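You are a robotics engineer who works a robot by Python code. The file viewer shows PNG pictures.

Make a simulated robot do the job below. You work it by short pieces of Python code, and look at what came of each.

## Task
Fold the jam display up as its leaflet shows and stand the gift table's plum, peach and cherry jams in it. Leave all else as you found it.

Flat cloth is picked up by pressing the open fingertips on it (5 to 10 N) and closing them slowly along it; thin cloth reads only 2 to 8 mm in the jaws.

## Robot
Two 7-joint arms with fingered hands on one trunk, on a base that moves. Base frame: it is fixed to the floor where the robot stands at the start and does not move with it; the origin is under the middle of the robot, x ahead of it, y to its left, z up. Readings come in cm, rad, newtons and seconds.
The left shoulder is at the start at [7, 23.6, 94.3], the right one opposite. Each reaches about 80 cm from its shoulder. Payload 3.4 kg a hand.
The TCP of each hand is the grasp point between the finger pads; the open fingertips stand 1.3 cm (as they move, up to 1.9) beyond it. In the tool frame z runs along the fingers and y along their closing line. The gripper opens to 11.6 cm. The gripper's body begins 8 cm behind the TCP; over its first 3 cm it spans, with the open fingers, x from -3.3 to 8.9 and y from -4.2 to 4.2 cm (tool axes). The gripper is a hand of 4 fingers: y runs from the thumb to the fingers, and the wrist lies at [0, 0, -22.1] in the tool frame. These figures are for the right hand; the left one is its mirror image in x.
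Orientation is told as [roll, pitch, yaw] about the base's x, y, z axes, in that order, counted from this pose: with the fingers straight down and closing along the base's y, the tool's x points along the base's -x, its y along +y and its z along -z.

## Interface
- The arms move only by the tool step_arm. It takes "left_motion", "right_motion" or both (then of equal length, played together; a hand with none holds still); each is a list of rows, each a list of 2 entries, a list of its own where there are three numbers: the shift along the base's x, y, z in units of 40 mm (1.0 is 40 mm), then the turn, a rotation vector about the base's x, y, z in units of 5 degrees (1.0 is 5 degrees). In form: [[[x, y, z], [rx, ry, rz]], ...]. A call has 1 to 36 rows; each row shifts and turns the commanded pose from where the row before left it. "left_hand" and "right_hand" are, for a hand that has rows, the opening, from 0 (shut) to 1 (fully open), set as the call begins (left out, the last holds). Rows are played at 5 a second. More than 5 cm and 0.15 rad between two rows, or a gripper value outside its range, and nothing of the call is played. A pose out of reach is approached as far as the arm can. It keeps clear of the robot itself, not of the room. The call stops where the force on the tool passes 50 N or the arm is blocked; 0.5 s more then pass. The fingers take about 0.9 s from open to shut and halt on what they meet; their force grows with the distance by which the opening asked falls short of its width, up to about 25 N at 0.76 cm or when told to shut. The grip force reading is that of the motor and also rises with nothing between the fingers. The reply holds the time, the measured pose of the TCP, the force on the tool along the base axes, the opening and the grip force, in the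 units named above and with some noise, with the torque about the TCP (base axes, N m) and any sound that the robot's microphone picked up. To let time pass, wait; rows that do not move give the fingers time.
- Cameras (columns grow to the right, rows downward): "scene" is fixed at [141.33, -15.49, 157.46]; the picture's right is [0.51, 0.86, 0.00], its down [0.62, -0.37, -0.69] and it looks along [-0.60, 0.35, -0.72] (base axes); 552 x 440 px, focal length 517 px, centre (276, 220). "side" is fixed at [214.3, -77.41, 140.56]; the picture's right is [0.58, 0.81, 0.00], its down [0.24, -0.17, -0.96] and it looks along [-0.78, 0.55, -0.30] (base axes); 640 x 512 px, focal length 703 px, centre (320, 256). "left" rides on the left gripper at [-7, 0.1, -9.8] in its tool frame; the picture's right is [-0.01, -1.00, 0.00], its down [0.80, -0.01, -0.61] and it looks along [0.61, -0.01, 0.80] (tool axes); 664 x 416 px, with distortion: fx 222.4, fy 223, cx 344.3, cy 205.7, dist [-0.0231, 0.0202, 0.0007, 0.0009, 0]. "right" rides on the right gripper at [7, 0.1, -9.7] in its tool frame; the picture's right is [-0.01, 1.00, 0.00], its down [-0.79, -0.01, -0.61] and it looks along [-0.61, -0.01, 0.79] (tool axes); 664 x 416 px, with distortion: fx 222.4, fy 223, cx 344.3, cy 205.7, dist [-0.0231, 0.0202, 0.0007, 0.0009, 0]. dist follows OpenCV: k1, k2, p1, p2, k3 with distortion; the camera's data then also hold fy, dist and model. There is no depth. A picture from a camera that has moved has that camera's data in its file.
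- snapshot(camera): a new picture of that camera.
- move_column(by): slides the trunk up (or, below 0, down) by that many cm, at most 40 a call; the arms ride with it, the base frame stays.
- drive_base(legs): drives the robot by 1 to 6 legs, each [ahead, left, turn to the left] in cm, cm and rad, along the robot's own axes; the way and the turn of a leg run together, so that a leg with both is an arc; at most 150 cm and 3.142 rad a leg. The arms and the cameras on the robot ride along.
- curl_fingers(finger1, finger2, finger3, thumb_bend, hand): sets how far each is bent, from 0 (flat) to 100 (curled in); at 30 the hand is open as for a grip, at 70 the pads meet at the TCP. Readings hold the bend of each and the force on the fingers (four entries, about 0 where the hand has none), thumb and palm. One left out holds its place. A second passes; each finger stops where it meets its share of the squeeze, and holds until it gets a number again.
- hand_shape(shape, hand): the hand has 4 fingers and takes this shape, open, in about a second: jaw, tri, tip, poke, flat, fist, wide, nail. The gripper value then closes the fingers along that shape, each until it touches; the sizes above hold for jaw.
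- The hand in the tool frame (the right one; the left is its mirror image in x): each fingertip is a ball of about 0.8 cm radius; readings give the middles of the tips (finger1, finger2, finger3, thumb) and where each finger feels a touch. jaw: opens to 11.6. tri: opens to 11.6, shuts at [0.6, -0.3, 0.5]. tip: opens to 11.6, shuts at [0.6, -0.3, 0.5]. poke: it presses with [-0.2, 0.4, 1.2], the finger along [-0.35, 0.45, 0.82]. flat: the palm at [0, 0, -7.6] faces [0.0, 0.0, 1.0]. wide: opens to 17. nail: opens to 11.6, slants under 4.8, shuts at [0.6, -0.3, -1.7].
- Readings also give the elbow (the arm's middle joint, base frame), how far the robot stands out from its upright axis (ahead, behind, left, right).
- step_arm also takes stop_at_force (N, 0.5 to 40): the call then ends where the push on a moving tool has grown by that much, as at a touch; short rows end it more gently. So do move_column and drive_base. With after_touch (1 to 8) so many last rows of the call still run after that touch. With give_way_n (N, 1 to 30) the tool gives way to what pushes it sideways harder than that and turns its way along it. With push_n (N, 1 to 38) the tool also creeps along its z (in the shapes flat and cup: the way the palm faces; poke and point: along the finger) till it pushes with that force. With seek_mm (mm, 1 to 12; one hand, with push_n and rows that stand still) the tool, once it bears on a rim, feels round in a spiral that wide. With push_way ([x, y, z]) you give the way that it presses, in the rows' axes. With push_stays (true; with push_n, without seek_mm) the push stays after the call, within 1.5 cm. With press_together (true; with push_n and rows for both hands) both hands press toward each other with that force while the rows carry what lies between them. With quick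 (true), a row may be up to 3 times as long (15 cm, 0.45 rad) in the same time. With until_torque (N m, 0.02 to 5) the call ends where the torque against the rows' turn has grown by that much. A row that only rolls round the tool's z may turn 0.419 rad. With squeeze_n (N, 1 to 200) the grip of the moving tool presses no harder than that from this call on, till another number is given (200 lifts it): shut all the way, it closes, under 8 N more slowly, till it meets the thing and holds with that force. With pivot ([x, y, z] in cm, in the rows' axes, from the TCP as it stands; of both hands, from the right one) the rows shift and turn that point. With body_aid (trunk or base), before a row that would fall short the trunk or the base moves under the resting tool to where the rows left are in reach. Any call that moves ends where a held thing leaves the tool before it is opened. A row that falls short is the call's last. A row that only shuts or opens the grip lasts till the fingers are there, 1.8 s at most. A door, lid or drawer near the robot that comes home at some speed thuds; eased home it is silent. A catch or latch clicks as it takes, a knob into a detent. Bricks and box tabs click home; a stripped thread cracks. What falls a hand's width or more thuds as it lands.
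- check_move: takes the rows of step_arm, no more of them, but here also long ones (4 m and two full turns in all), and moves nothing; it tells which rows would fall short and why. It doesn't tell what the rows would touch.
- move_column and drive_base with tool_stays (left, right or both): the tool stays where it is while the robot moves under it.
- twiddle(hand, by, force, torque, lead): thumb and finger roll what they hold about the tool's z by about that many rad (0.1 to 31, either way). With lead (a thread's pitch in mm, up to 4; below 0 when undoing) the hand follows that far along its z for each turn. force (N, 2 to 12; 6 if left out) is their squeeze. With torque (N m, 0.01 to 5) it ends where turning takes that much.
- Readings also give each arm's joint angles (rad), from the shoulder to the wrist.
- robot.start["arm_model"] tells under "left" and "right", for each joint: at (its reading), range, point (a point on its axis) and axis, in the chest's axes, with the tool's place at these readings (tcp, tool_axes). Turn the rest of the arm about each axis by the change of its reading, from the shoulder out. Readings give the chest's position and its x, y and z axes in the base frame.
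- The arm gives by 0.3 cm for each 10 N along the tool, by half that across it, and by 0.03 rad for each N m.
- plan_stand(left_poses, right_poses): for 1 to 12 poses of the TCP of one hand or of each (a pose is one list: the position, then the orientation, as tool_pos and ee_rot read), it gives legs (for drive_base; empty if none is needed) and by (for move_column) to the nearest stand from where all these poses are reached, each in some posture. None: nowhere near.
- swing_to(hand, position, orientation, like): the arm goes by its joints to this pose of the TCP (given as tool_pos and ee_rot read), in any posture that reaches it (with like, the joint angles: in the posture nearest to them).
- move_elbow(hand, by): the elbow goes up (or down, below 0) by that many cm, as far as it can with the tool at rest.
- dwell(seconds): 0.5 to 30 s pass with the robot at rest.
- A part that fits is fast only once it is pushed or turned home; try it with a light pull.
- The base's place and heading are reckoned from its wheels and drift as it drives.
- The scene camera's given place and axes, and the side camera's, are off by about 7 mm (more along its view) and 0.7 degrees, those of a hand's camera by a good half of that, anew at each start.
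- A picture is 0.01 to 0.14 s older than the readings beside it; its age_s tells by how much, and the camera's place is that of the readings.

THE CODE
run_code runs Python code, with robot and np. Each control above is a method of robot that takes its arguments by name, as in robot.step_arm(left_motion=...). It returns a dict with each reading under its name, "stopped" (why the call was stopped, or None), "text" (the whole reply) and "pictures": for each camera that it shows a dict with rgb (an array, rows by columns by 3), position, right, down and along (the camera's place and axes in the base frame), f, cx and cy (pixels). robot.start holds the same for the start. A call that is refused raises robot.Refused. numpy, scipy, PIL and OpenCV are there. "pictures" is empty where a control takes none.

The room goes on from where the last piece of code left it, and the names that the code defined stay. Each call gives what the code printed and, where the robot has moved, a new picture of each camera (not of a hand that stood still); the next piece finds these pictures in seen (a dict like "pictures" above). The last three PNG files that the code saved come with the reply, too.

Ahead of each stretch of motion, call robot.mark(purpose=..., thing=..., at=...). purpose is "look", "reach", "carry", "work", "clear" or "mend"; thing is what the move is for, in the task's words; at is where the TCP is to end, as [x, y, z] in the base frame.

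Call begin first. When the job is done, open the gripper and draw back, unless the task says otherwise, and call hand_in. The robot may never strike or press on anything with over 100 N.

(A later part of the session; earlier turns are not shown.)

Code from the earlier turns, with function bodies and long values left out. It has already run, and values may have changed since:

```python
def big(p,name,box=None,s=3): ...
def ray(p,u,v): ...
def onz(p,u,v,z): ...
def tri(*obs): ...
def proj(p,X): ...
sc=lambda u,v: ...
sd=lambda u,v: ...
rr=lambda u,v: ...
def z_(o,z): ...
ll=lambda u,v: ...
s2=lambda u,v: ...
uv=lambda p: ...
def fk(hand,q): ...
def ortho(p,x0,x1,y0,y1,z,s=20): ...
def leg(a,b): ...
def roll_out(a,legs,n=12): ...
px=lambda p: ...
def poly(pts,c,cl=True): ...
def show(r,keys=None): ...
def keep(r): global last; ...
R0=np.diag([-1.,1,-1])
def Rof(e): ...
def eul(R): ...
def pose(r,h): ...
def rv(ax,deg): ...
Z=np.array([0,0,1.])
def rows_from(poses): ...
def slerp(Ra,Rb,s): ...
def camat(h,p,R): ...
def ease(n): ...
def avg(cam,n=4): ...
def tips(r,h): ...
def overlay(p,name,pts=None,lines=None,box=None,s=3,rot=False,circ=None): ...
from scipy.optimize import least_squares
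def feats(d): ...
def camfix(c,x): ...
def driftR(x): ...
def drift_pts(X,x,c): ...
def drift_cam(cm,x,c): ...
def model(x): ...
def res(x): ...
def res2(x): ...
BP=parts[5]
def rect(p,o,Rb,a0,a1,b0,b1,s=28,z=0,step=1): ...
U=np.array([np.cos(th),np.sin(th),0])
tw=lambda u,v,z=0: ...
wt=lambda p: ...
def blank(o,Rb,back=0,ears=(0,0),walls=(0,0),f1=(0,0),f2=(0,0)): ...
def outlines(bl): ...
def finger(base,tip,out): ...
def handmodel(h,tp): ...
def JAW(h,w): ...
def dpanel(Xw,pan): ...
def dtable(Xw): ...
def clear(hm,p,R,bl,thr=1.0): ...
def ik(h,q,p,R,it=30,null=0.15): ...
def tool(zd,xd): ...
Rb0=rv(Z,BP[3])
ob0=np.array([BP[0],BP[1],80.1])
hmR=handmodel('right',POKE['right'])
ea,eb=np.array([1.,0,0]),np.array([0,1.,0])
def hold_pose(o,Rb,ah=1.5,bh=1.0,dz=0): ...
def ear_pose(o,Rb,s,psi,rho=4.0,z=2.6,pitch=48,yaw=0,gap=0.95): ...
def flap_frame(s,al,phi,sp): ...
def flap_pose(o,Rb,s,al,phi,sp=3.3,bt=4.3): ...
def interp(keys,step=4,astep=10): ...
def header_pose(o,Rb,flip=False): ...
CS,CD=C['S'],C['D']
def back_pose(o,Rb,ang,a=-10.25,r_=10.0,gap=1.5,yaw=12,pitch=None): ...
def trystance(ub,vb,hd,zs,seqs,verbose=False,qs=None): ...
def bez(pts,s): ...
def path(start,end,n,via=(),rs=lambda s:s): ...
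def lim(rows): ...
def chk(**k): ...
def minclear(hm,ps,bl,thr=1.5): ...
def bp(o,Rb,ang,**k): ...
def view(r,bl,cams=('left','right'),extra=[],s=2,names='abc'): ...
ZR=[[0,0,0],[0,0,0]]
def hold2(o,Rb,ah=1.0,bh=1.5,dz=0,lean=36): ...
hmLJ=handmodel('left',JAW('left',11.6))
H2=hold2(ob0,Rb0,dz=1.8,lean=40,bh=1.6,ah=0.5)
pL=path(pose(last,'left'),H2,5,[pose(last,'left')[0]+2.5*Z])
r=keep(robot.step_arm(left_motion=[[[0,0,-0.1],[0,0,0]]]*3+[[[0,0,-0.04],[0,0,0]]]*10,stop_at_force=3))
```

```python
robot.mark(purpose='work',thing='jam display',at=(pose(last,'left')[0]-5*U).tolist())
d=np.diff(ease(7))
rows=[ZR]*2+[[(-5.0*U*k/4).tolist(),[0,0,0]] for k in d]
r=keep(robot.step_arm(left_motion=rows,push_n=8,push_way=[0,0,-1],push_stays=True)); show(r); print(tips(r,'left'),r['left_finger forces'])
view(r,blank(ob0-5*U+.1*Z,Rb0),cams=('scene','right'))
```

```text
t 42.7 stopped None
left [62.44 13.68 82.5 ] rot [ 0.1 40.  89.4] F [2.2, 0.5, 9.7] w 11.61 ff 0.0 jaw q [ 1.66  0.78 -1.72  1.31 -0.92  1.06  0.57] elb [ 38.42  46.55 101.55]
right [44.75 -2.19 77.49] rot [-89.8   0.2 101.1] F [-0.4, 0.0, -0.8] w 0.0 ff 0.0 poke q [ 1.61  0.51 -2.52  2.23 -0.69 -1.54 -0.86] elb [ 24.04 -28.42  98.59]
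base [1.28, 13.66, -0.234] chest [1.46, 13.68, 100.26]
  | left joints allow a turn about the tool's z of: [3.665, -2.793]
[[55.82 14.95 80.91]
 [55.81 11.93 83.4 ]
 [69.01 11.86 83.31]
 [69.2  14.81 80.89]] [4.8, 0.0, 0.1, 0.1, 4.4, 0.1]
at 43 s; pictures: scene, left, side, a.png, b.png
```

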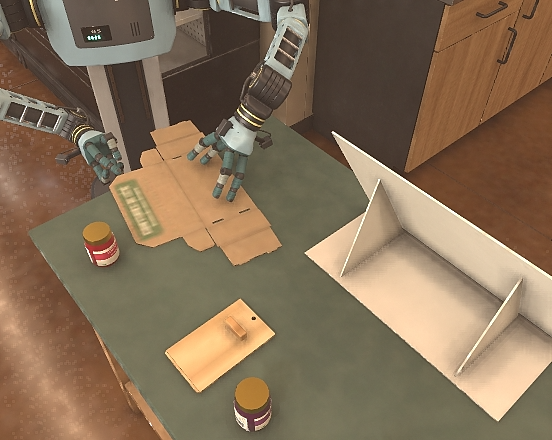

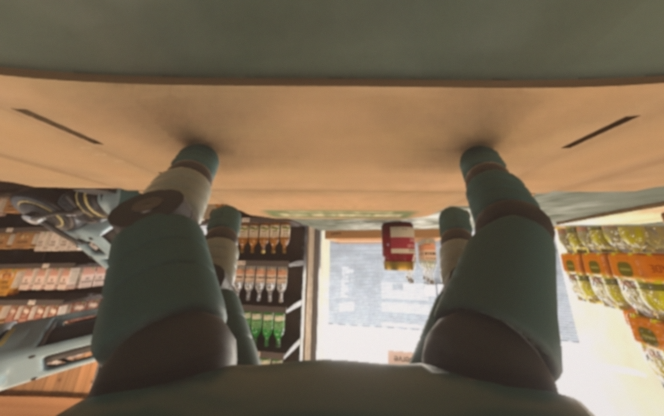

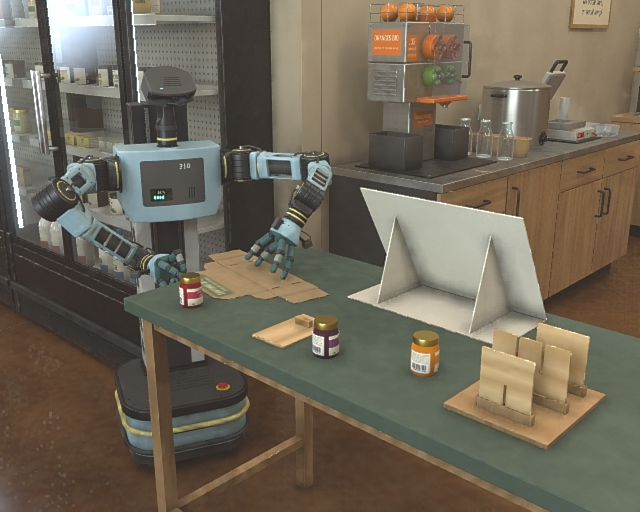

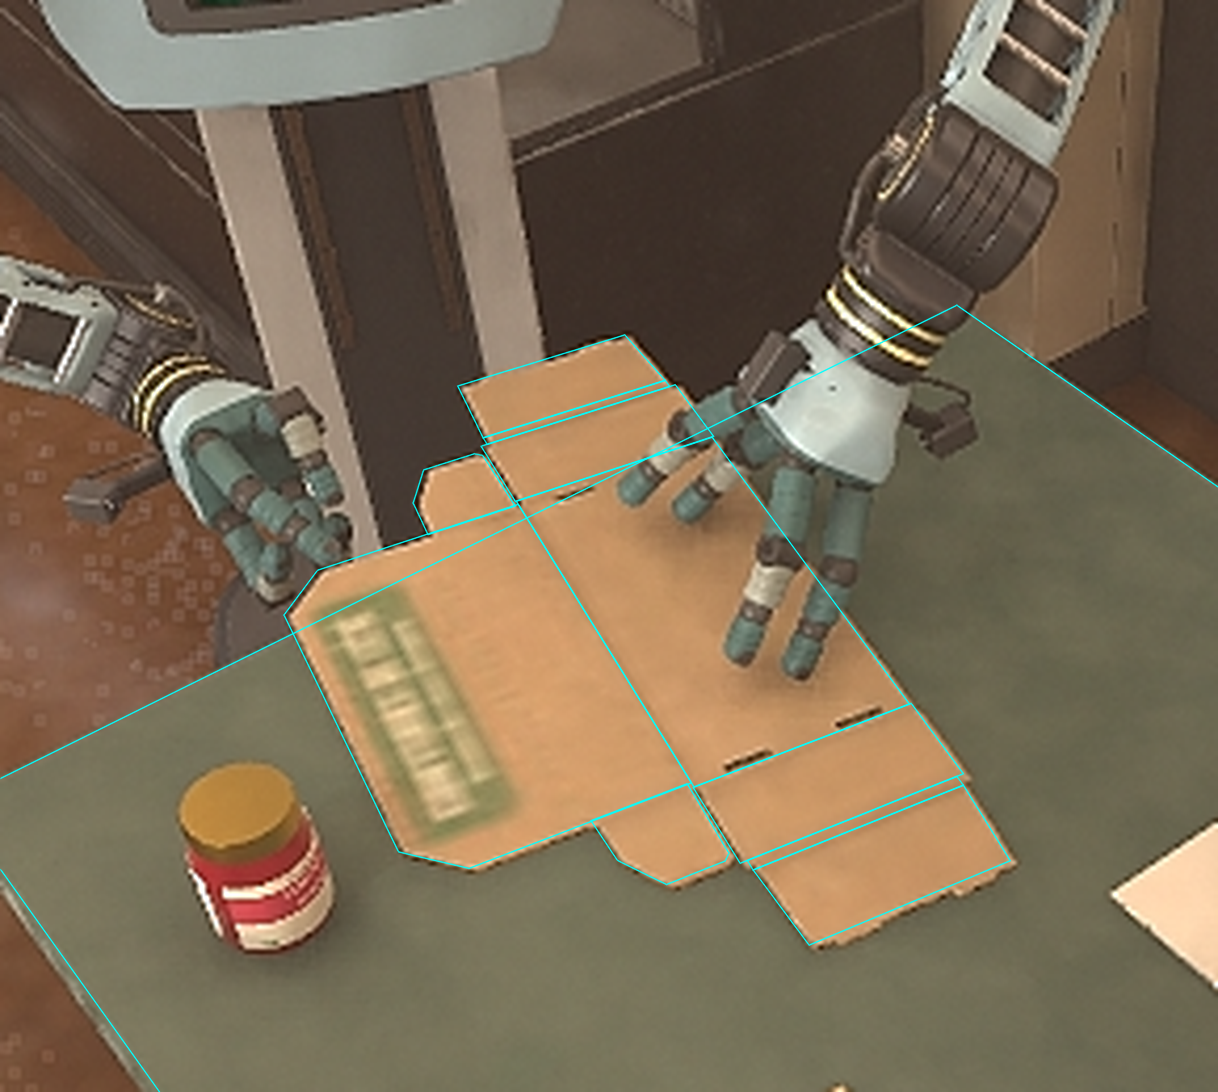

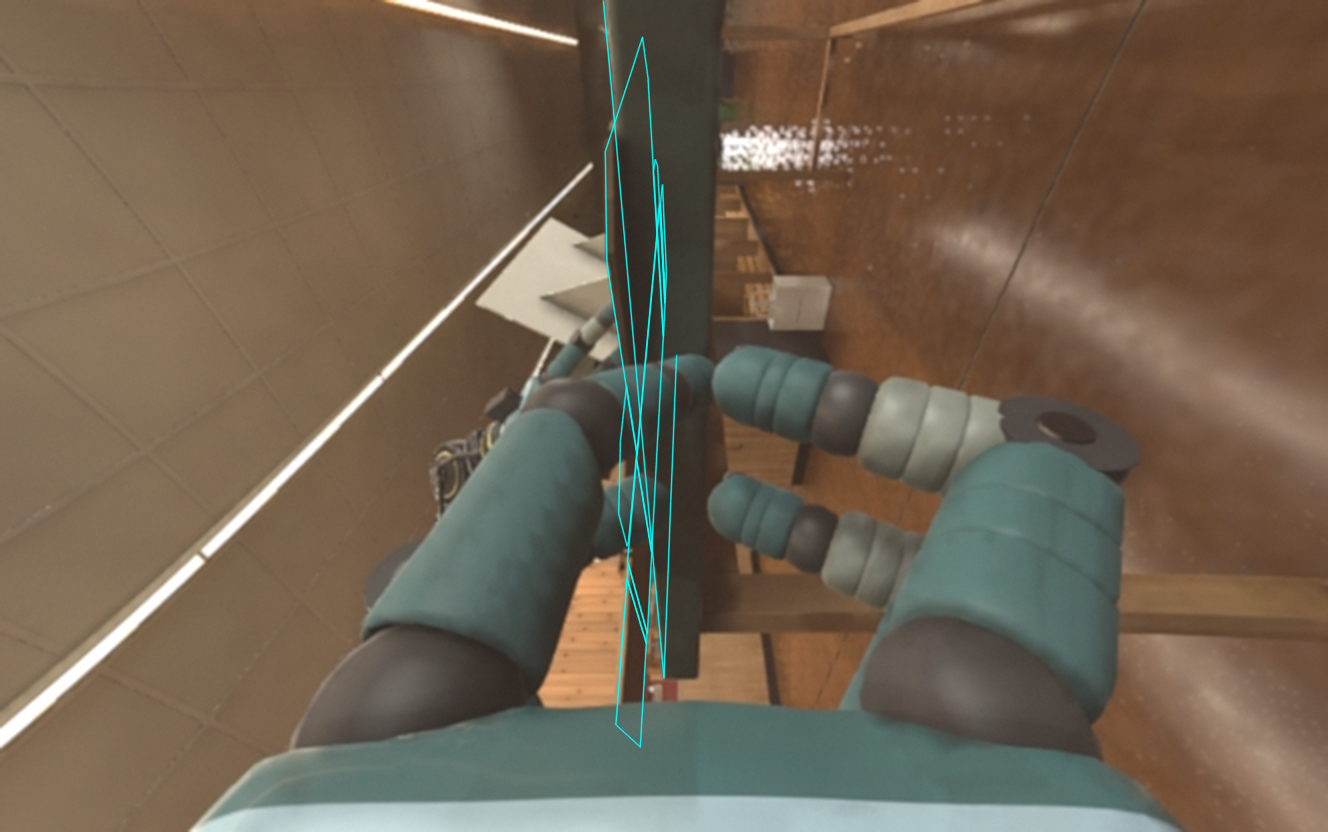

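```python
ob1=ob0-5*U+np.array([.15,.05,-.05])
ps=[pose(last,'right')]
for a_ in (-14.6,-12.6,-10.9): 
    q=bp(ob1,Rb0,0,a=a_); ps.append((q[0]-0.5*Z,q[1]))
q=bp(ob1,Rb0,0,a=-10.2); ps.append((q[0]-0.3*Z,q[1]))
ps+=[bp(ob1,Rb0,t,a=-10.2) for t in (4,10,17,25,32,39,45)]
print(lim(rows_from(ps)),minclear(hmR,ps[:5],blank(ob1,Rb0),1.0))
robot.mark(purpose='work',thing='jam display back panel',at=ps[-1][0].tolist())
r=keep(robot.step_arm(right_motion=rows_from(ps)+[ZR]*2,stop_at_force=12)); show(r); print(r['right_finger forces'],r['left_finger forces'],r['right_torque'],ps[-1][0])
view(r,blank(ob1,Rb0,45),cams=('scene','right','left'))
```

```text
(np.float64(2.0), np.float64(3.62)) {'th:back': (0.01, 4), 'th:table': (0.78, 4)}
t 49.9 stopped None
left [62.31 13.92 83.63] rot [-0.1 39.9 89.4] F [-0.4, 4.1, 8.8] w 11.59 ff 0.1 jaw q [ 1.68  0.79 -1.72  1.32 -0.92  1.07  0.59] elb [ 38.37  46.73 101.83]
right [50.88 -0.37 86.06] rot [-75.1  -0.1  95. ] F [-1.5, -1.5, -1.2] w 0.0 ff 0.0 poke q [ 1.73  0.61 -2.02  2.28  0.04 -1.26 -1.27] elb [ 22.48 -29.61 102.7 ]
base [1.28, 13.66, -0.234] chest [1.56, 13.54, 100.09]
  | right joints allow a turn about the tool's z of: [5.76, -2.443]
[0.1, 0.1, 0.1, 0.0, 2.5, 0.0] [3.9, 0.0, 0.0, 0.0, 5.9, 0.1] [0.03, -0.03, 0.01] [50.96 -0.33 86.12]
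at 50 s; pictures: scene, right, left, side, a.png, b.png, c.png
```

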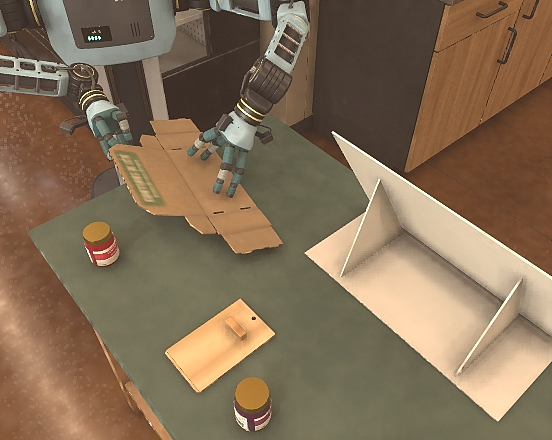

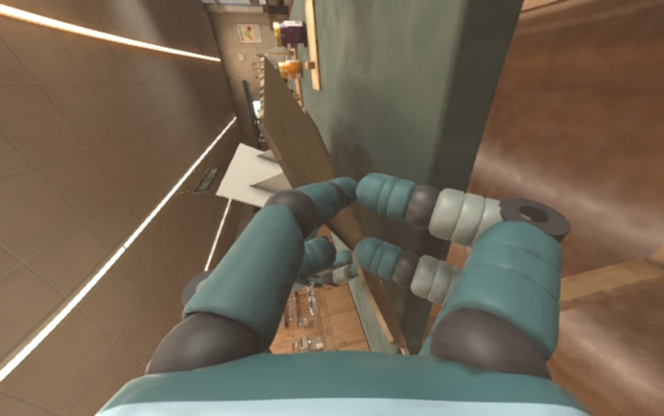

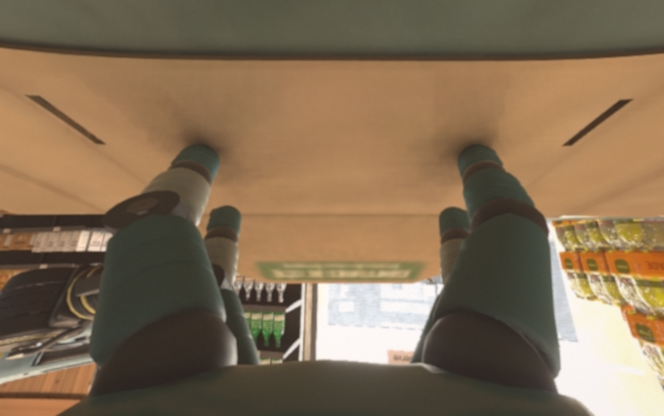

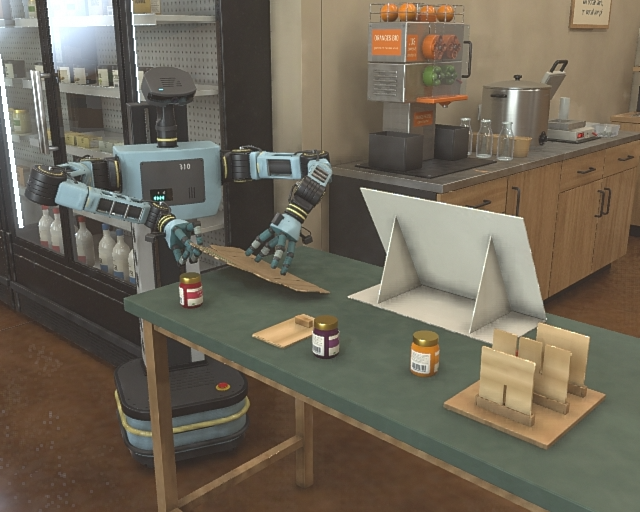

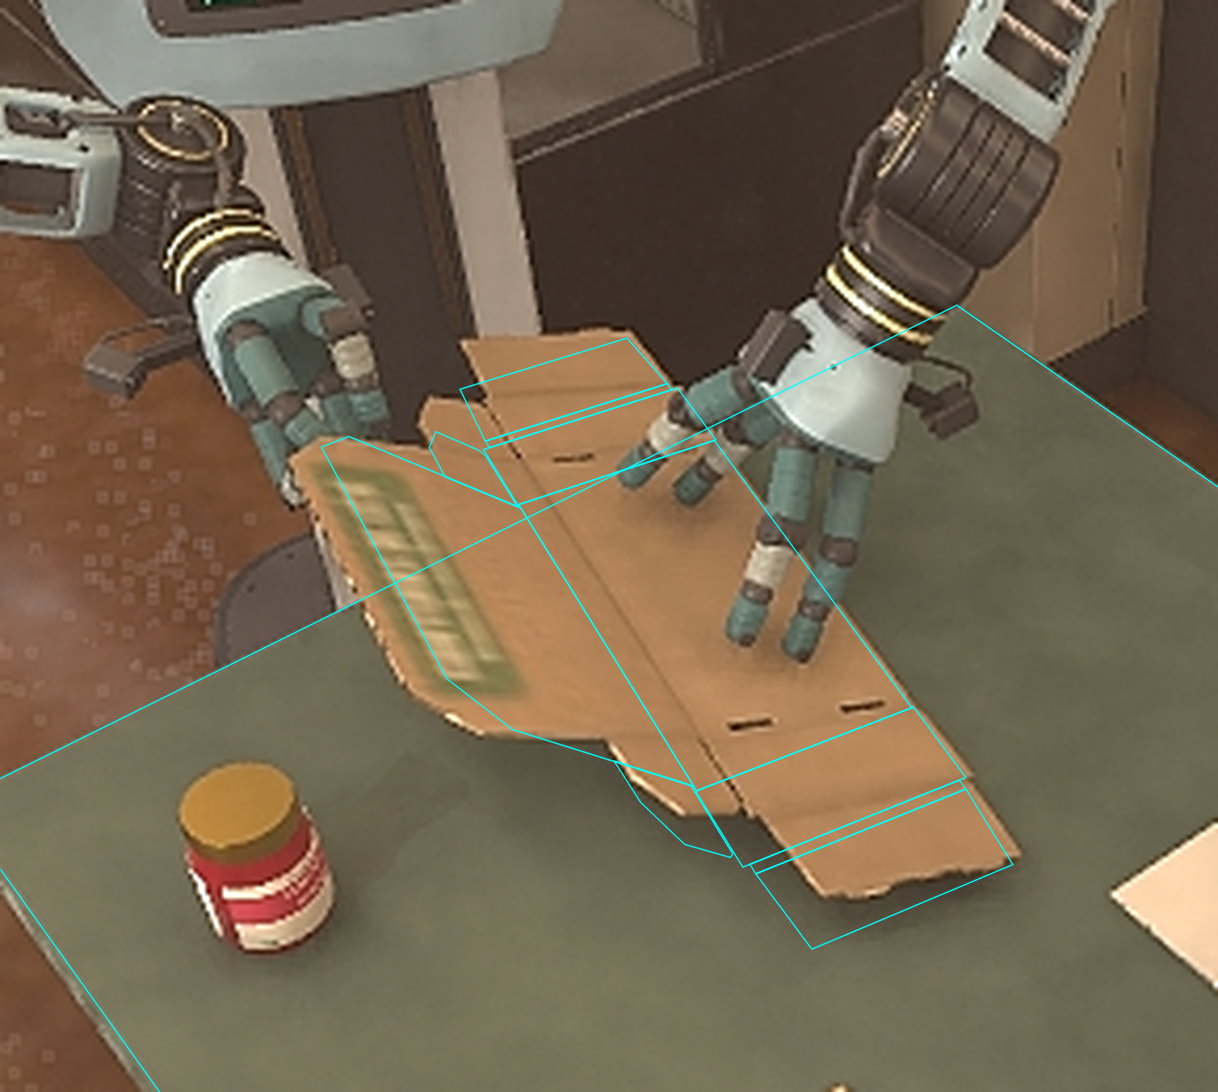

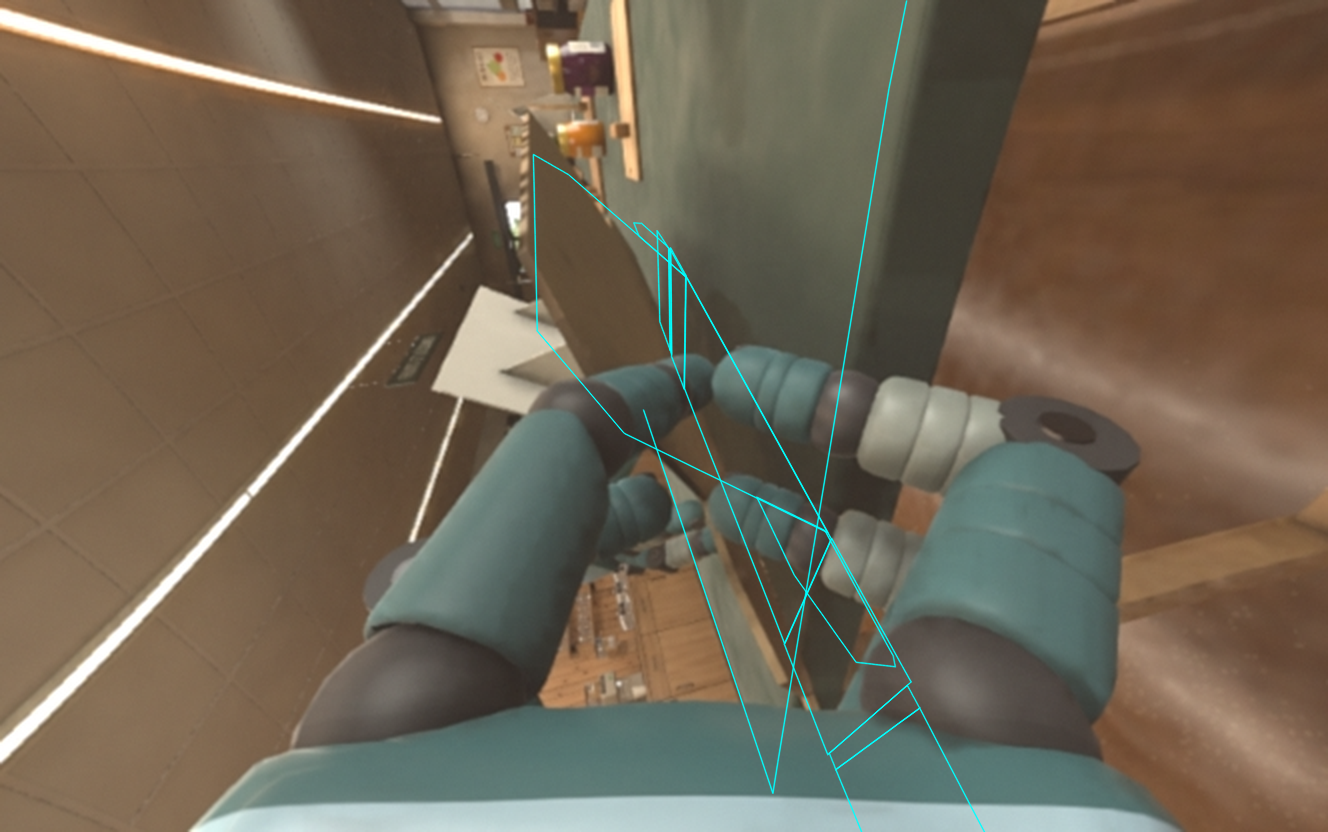

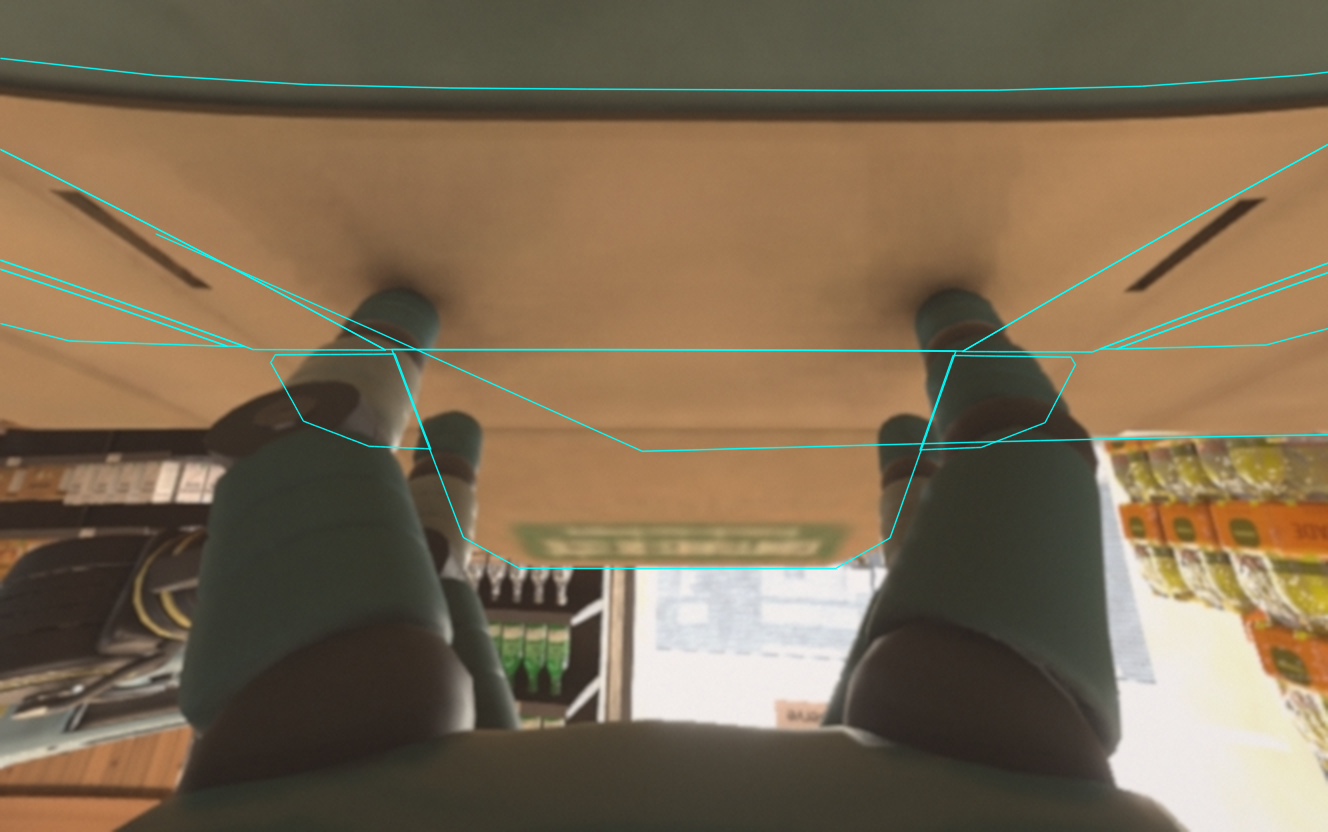

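```python
robot.mark(purpose='work',thing='jam display',at=[62.4,13.7,82.4])
r=keep(robot.step_arm(left_motion=[ZR]*8,push_n=20,push_way=[0,0,-1],push_stays=True)); show(r); print(tips(r,'left'),r['left_finger forces'],r['right_finger forces'])
view(r,blank(ob1,Rb0,45),cams=('scene','left'))
```

```text
t 52.0 stopped None
left [62.43 13.77 83.31] rot [ 0.2 39.9 89.8] F [0.8, 2.7, 19.1] w 11.6 ff 0.2 jaw q [ 1.67  0.78 -1.72  1.31 -0.92  1.07  0.59] elb [ 38.12  46.72 101.73]
right [50.96 -0.34 86.01] rot [-75.2  -0.1  95. ] F [-3.3, -0.4, -4.1] w 0.0 ff 0.0 poke q [ 1.73  0.61 -2.02  2.27  0.03 -1.26 -1.27] elb [ 22.6  -29.88 102.76]
base [1.27, 13.66, -0.234] chest [1.33, 13.64, 100.05]
  | left joints allow a turn about the tool's z of: [3.665, -2.793]
[[55.81 14.95 81.74]
 [55.81 11.98 84.22]
 [69.01 11.99 84.11]
 [69.1  14.83 81.77]] [9.1, 0.1, 0.0, 0.1, 8.8, 0.0] [0.0, 0.0, 0.0, 0.0, 3.8, 0.0]
at 52 s; pictures: scene, left, side, a.png, b.png
```

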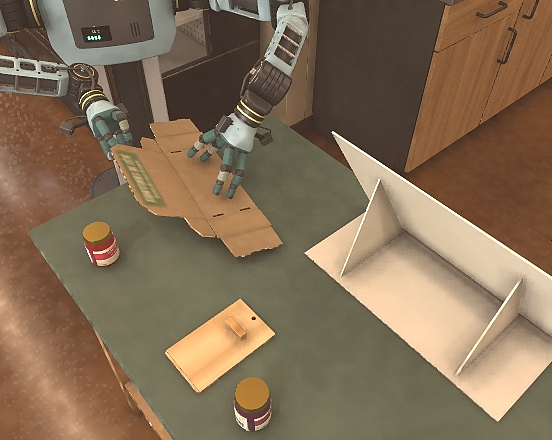

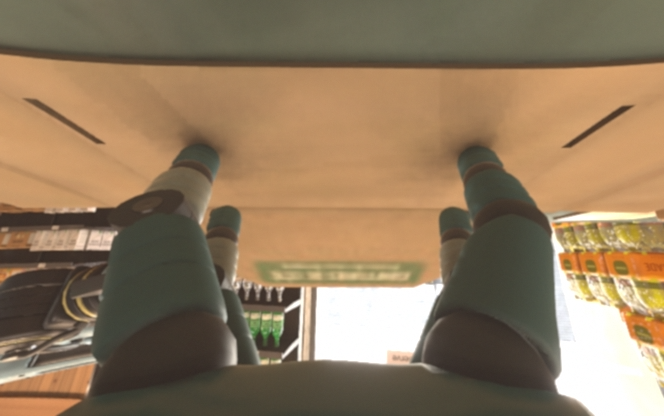

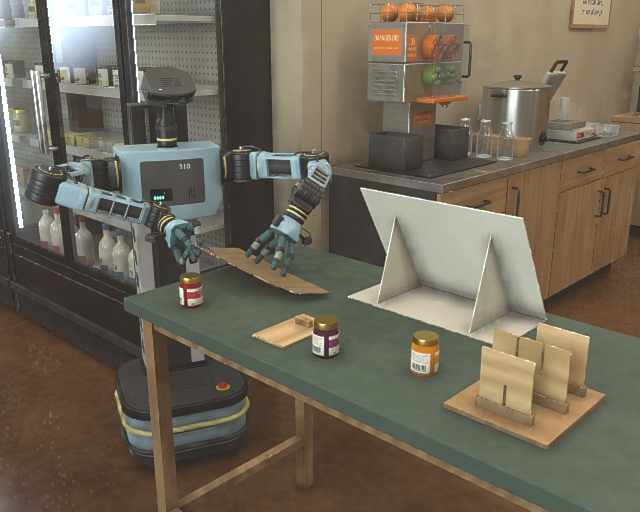

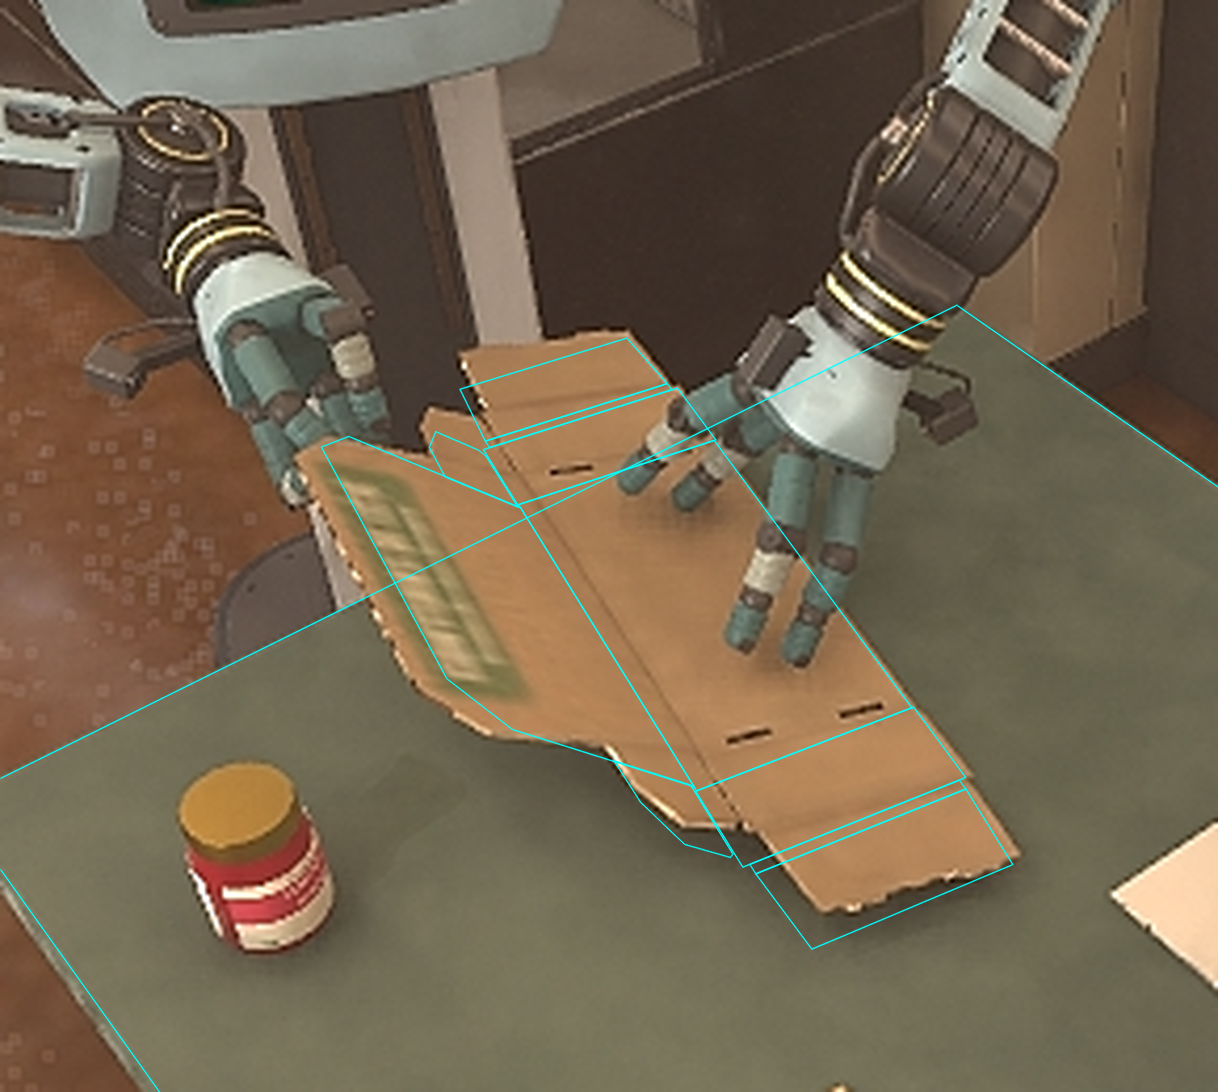

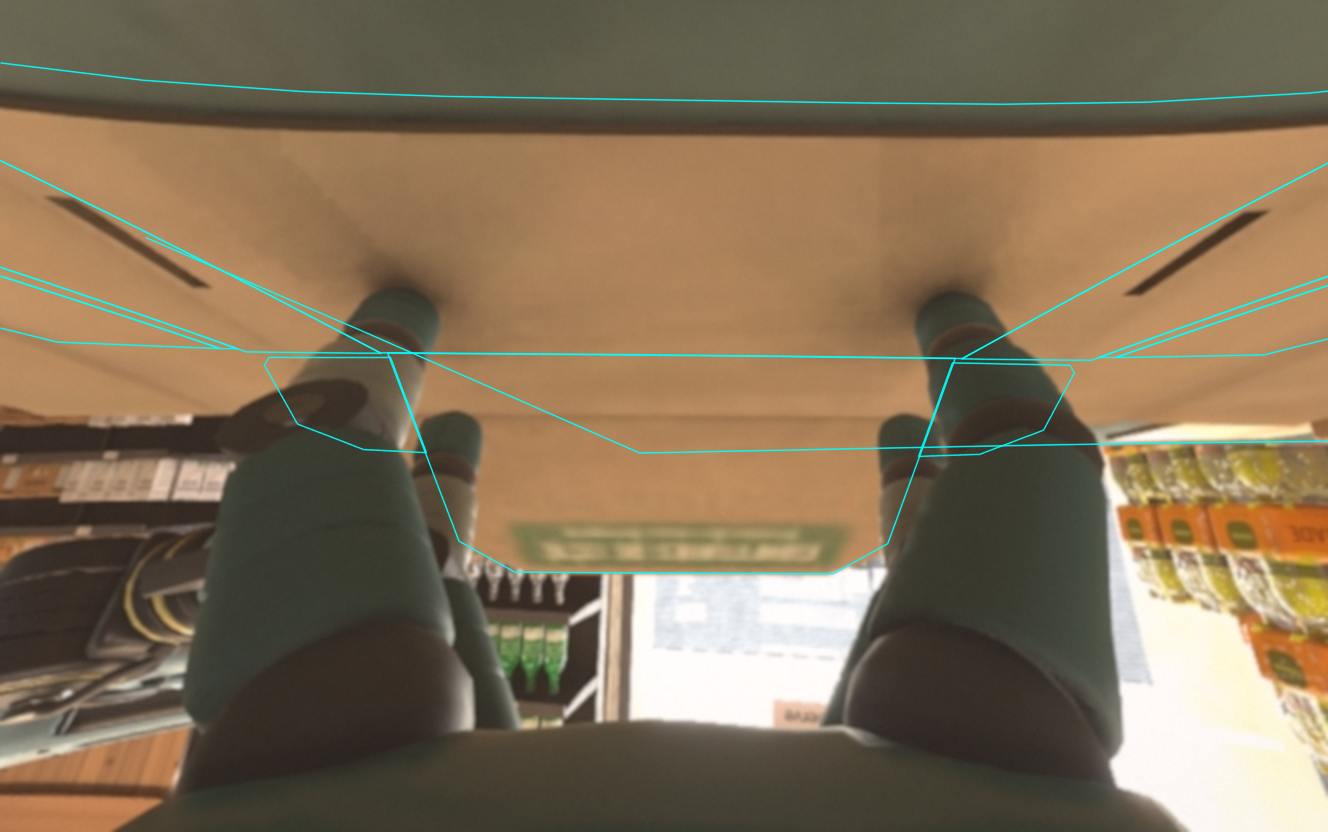

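```python
def fitblank(obs,x0,free,verbose=True):
    """obs: (cam, panel, vertex index or xy, (u,v)); x0: dict of params"""
    def mk(v):
        d=dict(x0); d.update(zip(free,v))
        Rb=rv(Z,d['yaw']); o=np.array([d['x'],d['y'],d['z']])
        if d.get('tilt',0)!=0:
            piv=o+Rb@np.array([0,5.7,0]); Rb=Rb@rv(ea,-d['tilt']); o=piv-Rb@np.array([0,5.7,0])
        g=lambda k:(d.get(k+'0',0),d.get(k+'1',0))
        return d,blank(o,Rb,d.get('back',0),g('ear'),g('wall'),tuple(np.array(g('flap'))/2),tuple(np.array(g('flap'))/2))
    def f(v):
        d,bl=mk(v); out=[]
        for cm,pn,i,q in obs:
            o,R,pg=bl[pn]; xy=pg[i] if isinstance(i,int) else i
            out+=list(proj(cm,o+R@np.array([xy[0],xy[1],0]))[0]-q)
        return np.array(out)
    s=least_squares(f,[x0.get(k,0)+1e-3 for k in free],loss='soft_l1'); d,bl=mk(s.x)
    if verbose: print({k:round(float(v),2) for k,v in d.items()},'res',np.round(s.fun,1))
    return d,bl
zs=lambda u,v:np.array([40+u/4.2,40+v/4.2])
st={'x':ob1[0],'y':ob1[1],'z':80.1,'yaw':BP[3],'tilt':10,'back':25}
fitblank([(CS,'flap1',1,zs(824,912)),(CS,'flap1',2,zs(1020,855)),(CS,'flap0',1,zs(461,353)),(CS,'flap0',2,zs(628,331)),(CS,'back',3,zs(413,683)),(CS,'back',4,zs(490,737)),(CS,'back',2,zs(295,463))],st,['x','y','yaw','tilt','back'])
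r=keep(robot.step_arm(left_motion=[ZR]*8,push_n=30,push_way=[0,0,-1],push_stays=True)); show(r); print(tips(r,'left'),r['left_finger forces'],r['right_finger forces'])
view(r,blank(ob1,Rb0,45),cams=('scene','left'))
```

```text
{'x': 61.82, 'y': 13.75, 'z': 80.1, 'yaw': -0.62, 'tilt': 10.96, 'back': 19.97} res [-0.4 -0.4  0.1 -0.  -0.1  0.4  0.5  0.3  0.9  2.6 -0.2 -0.7 -0.6 -0.5]
t 54.1 stopped None
left [62.24 13.7  82.6 ] rot [ 0.2 39.9 89.7] F [2.3, 0.1, 30.4] w 11.56 ff 0.1 jaw q [ 1.65  0.78 -1.72  1.3  -0.92  1.06  0.57] elb [ 38.66  46.75 101.39]
right [50.84 -0.45 86.08] rot [-75.2  -0.1  95. ] F [-0.5, -2.5, 0.1] w 0.0 ff 0.0 poke q [ 1.73  0.61 -2.02  2.27  0.04 -1.26 -1.27] elb [ 22.53 -29.65 102.59]
base [1.28, 13.66, -0.234] chest [1.09, 13.49, 100.12]
  | left joints allow a turn about the tool's z of: [3.665, -2.793]
[[55.66 14.91 81.05]
 [55.62 11.93 83.51]
 [68.82 11.91 83.4 ]
 [68.8  14.74 81.18]] [17.9, 0.1, 0.0, 0.1, 12.4, 0.0] [0.0, 0.0, 0.0, 0.0, 3.0, 0.0]
at 54 s; pictures: scene, left, side, a.png, b.png
```

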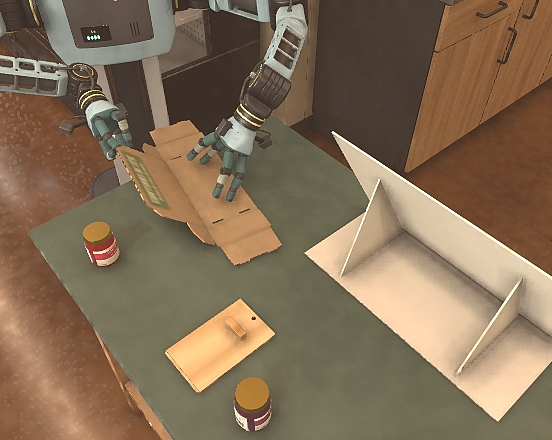

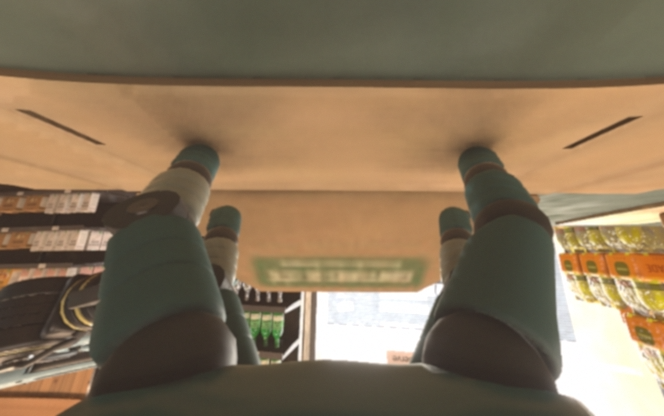

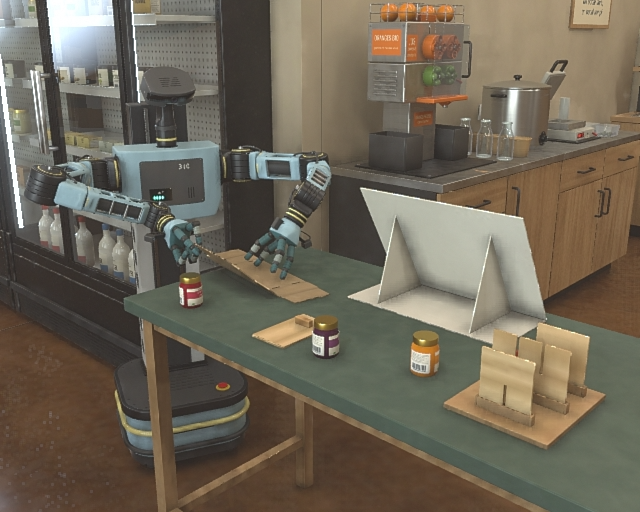

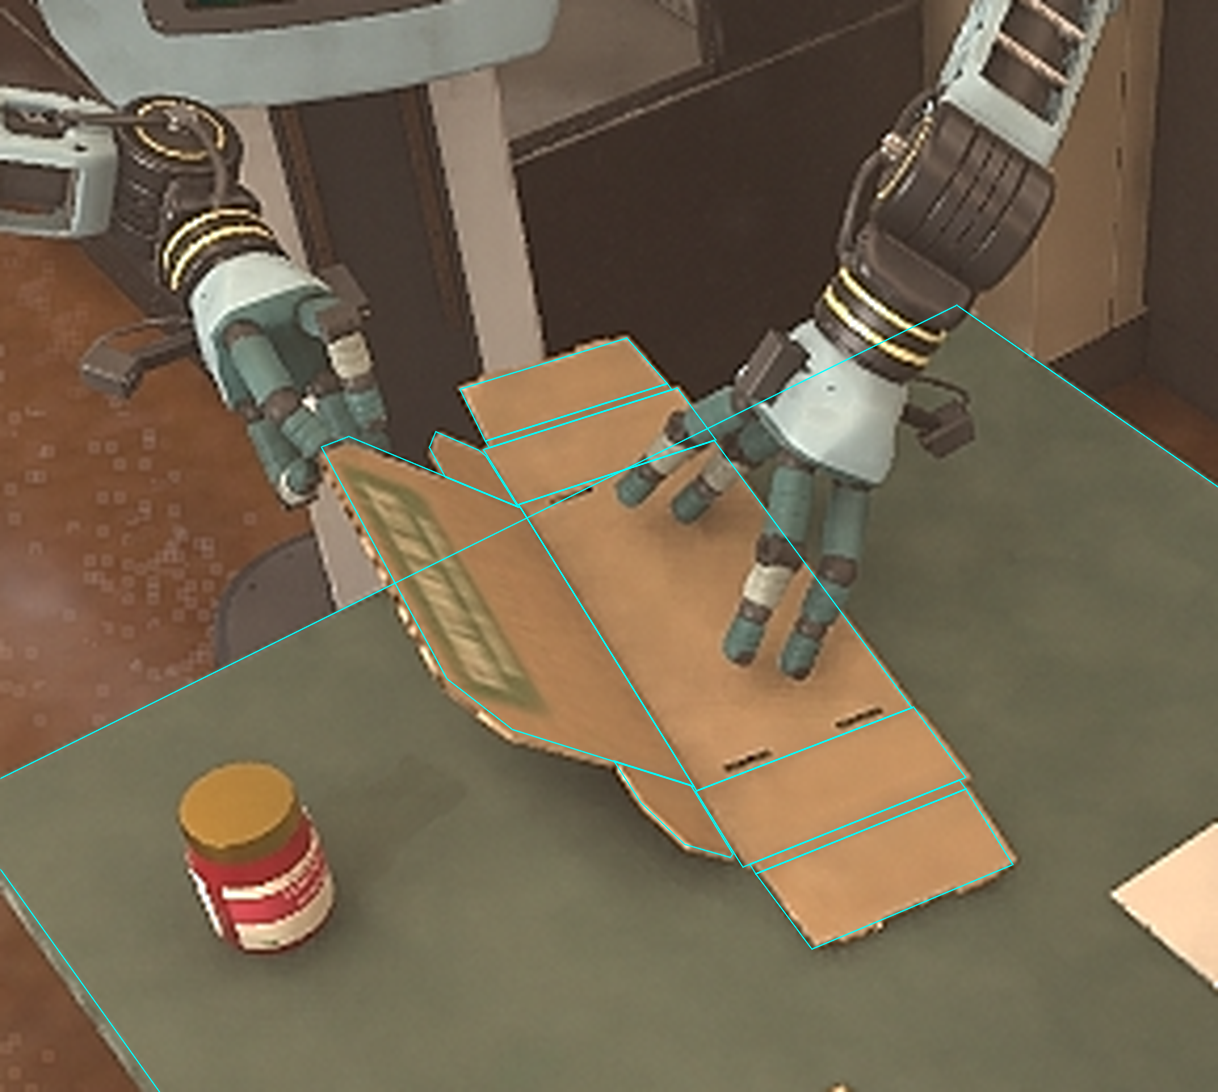

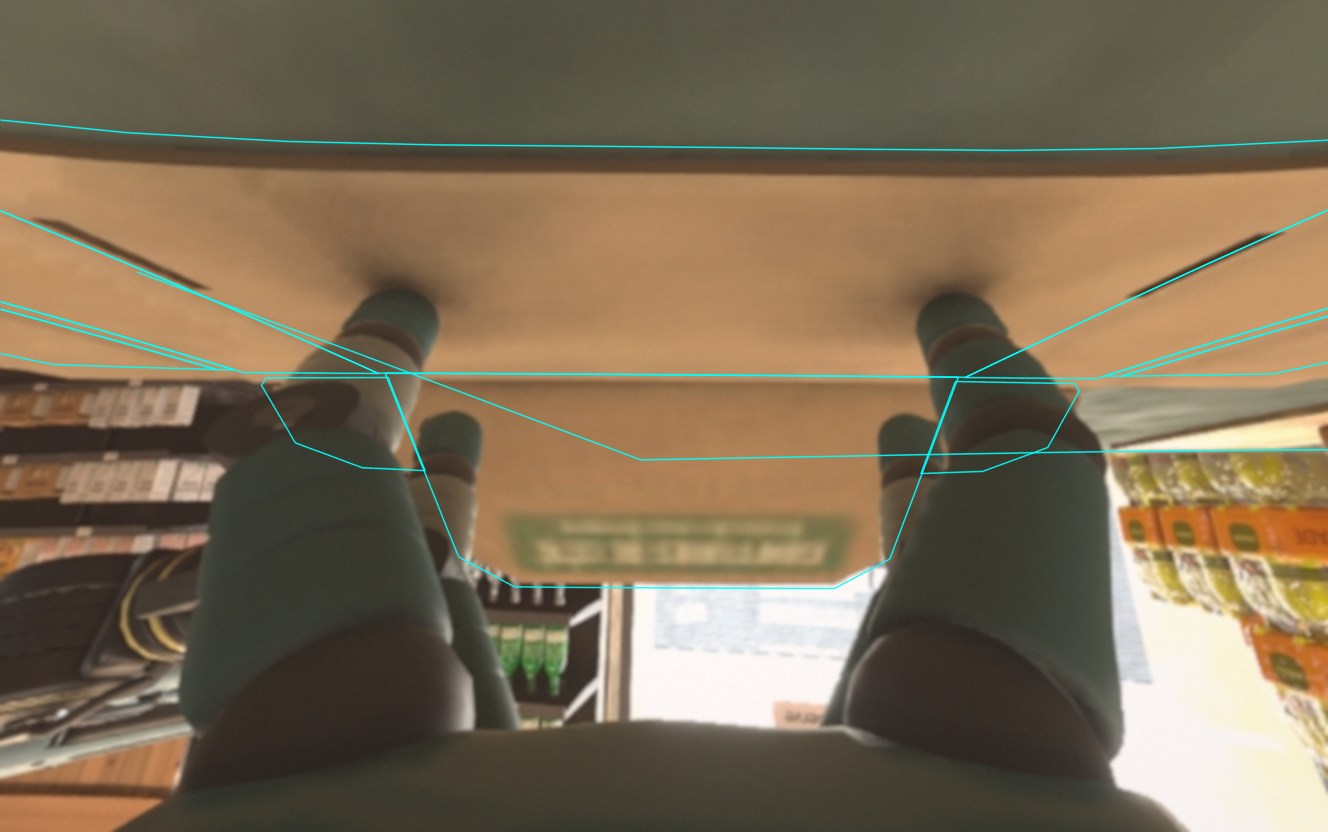

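```python
ps=[pose(last,'right')]+[bp(ob1,Rb0,t,a=-10.2) for t in (50,57,65,73,81,89,97,104,110,115)]
print(lim(rows_from(ps)))
robot.mark(purpose='work',thing='jam display back panel',at=ps[-1][0].tolist())
r=keep(robot.step_arm(right_motion=rows_from(ps)+[ZR]*2)); show(r); print(r['right_finger forces'],r['left_finger forces'],r['right_torque'],ps[-1][0])
view(r,blank(ob1,Rb0,115),cams=('scene','right','left'))
```

```text
(np.float64(1.54), np.float64(4.14))
t 57.1 stopped None
left [62.23 13.68 82.64] rot [-0.2 40.2 89.1] F [1.4, -0.7, 30.4] w 11.63 ff 0.1 jaw q [ 1.65  0.78 -1.72  1.3  -0.92  1.06  0.56] elb [ 38.66  46.75 101.39]
right [51.11 11.4  89.98] rot [-48.    0.1  89.2] F [1.4, -1.4, 1.4] w 0.0 ff 0.1 poke q [ 1.88  0.13 -1.67  1.84  1.   -1.39 -1.55] elb [ 27.94 -17.91 108.16]
base [1.28, 13.66, -0.234] chest [1.28, 13.67, 100.11]
  | right joints allow a turn about the tool's z of: [5.236, -1.571]
[0.0, 0.0, 0.0, 0.0, 2.0, 0.0] [16.0, 0.1, 0.0, 0.0, 14.3, 0.1] [0.02, -0.01, 0.0] [51.26 11.21 89.89]
at 57 s; pictures: scene, right, side, a.png, b.png, c.png
```

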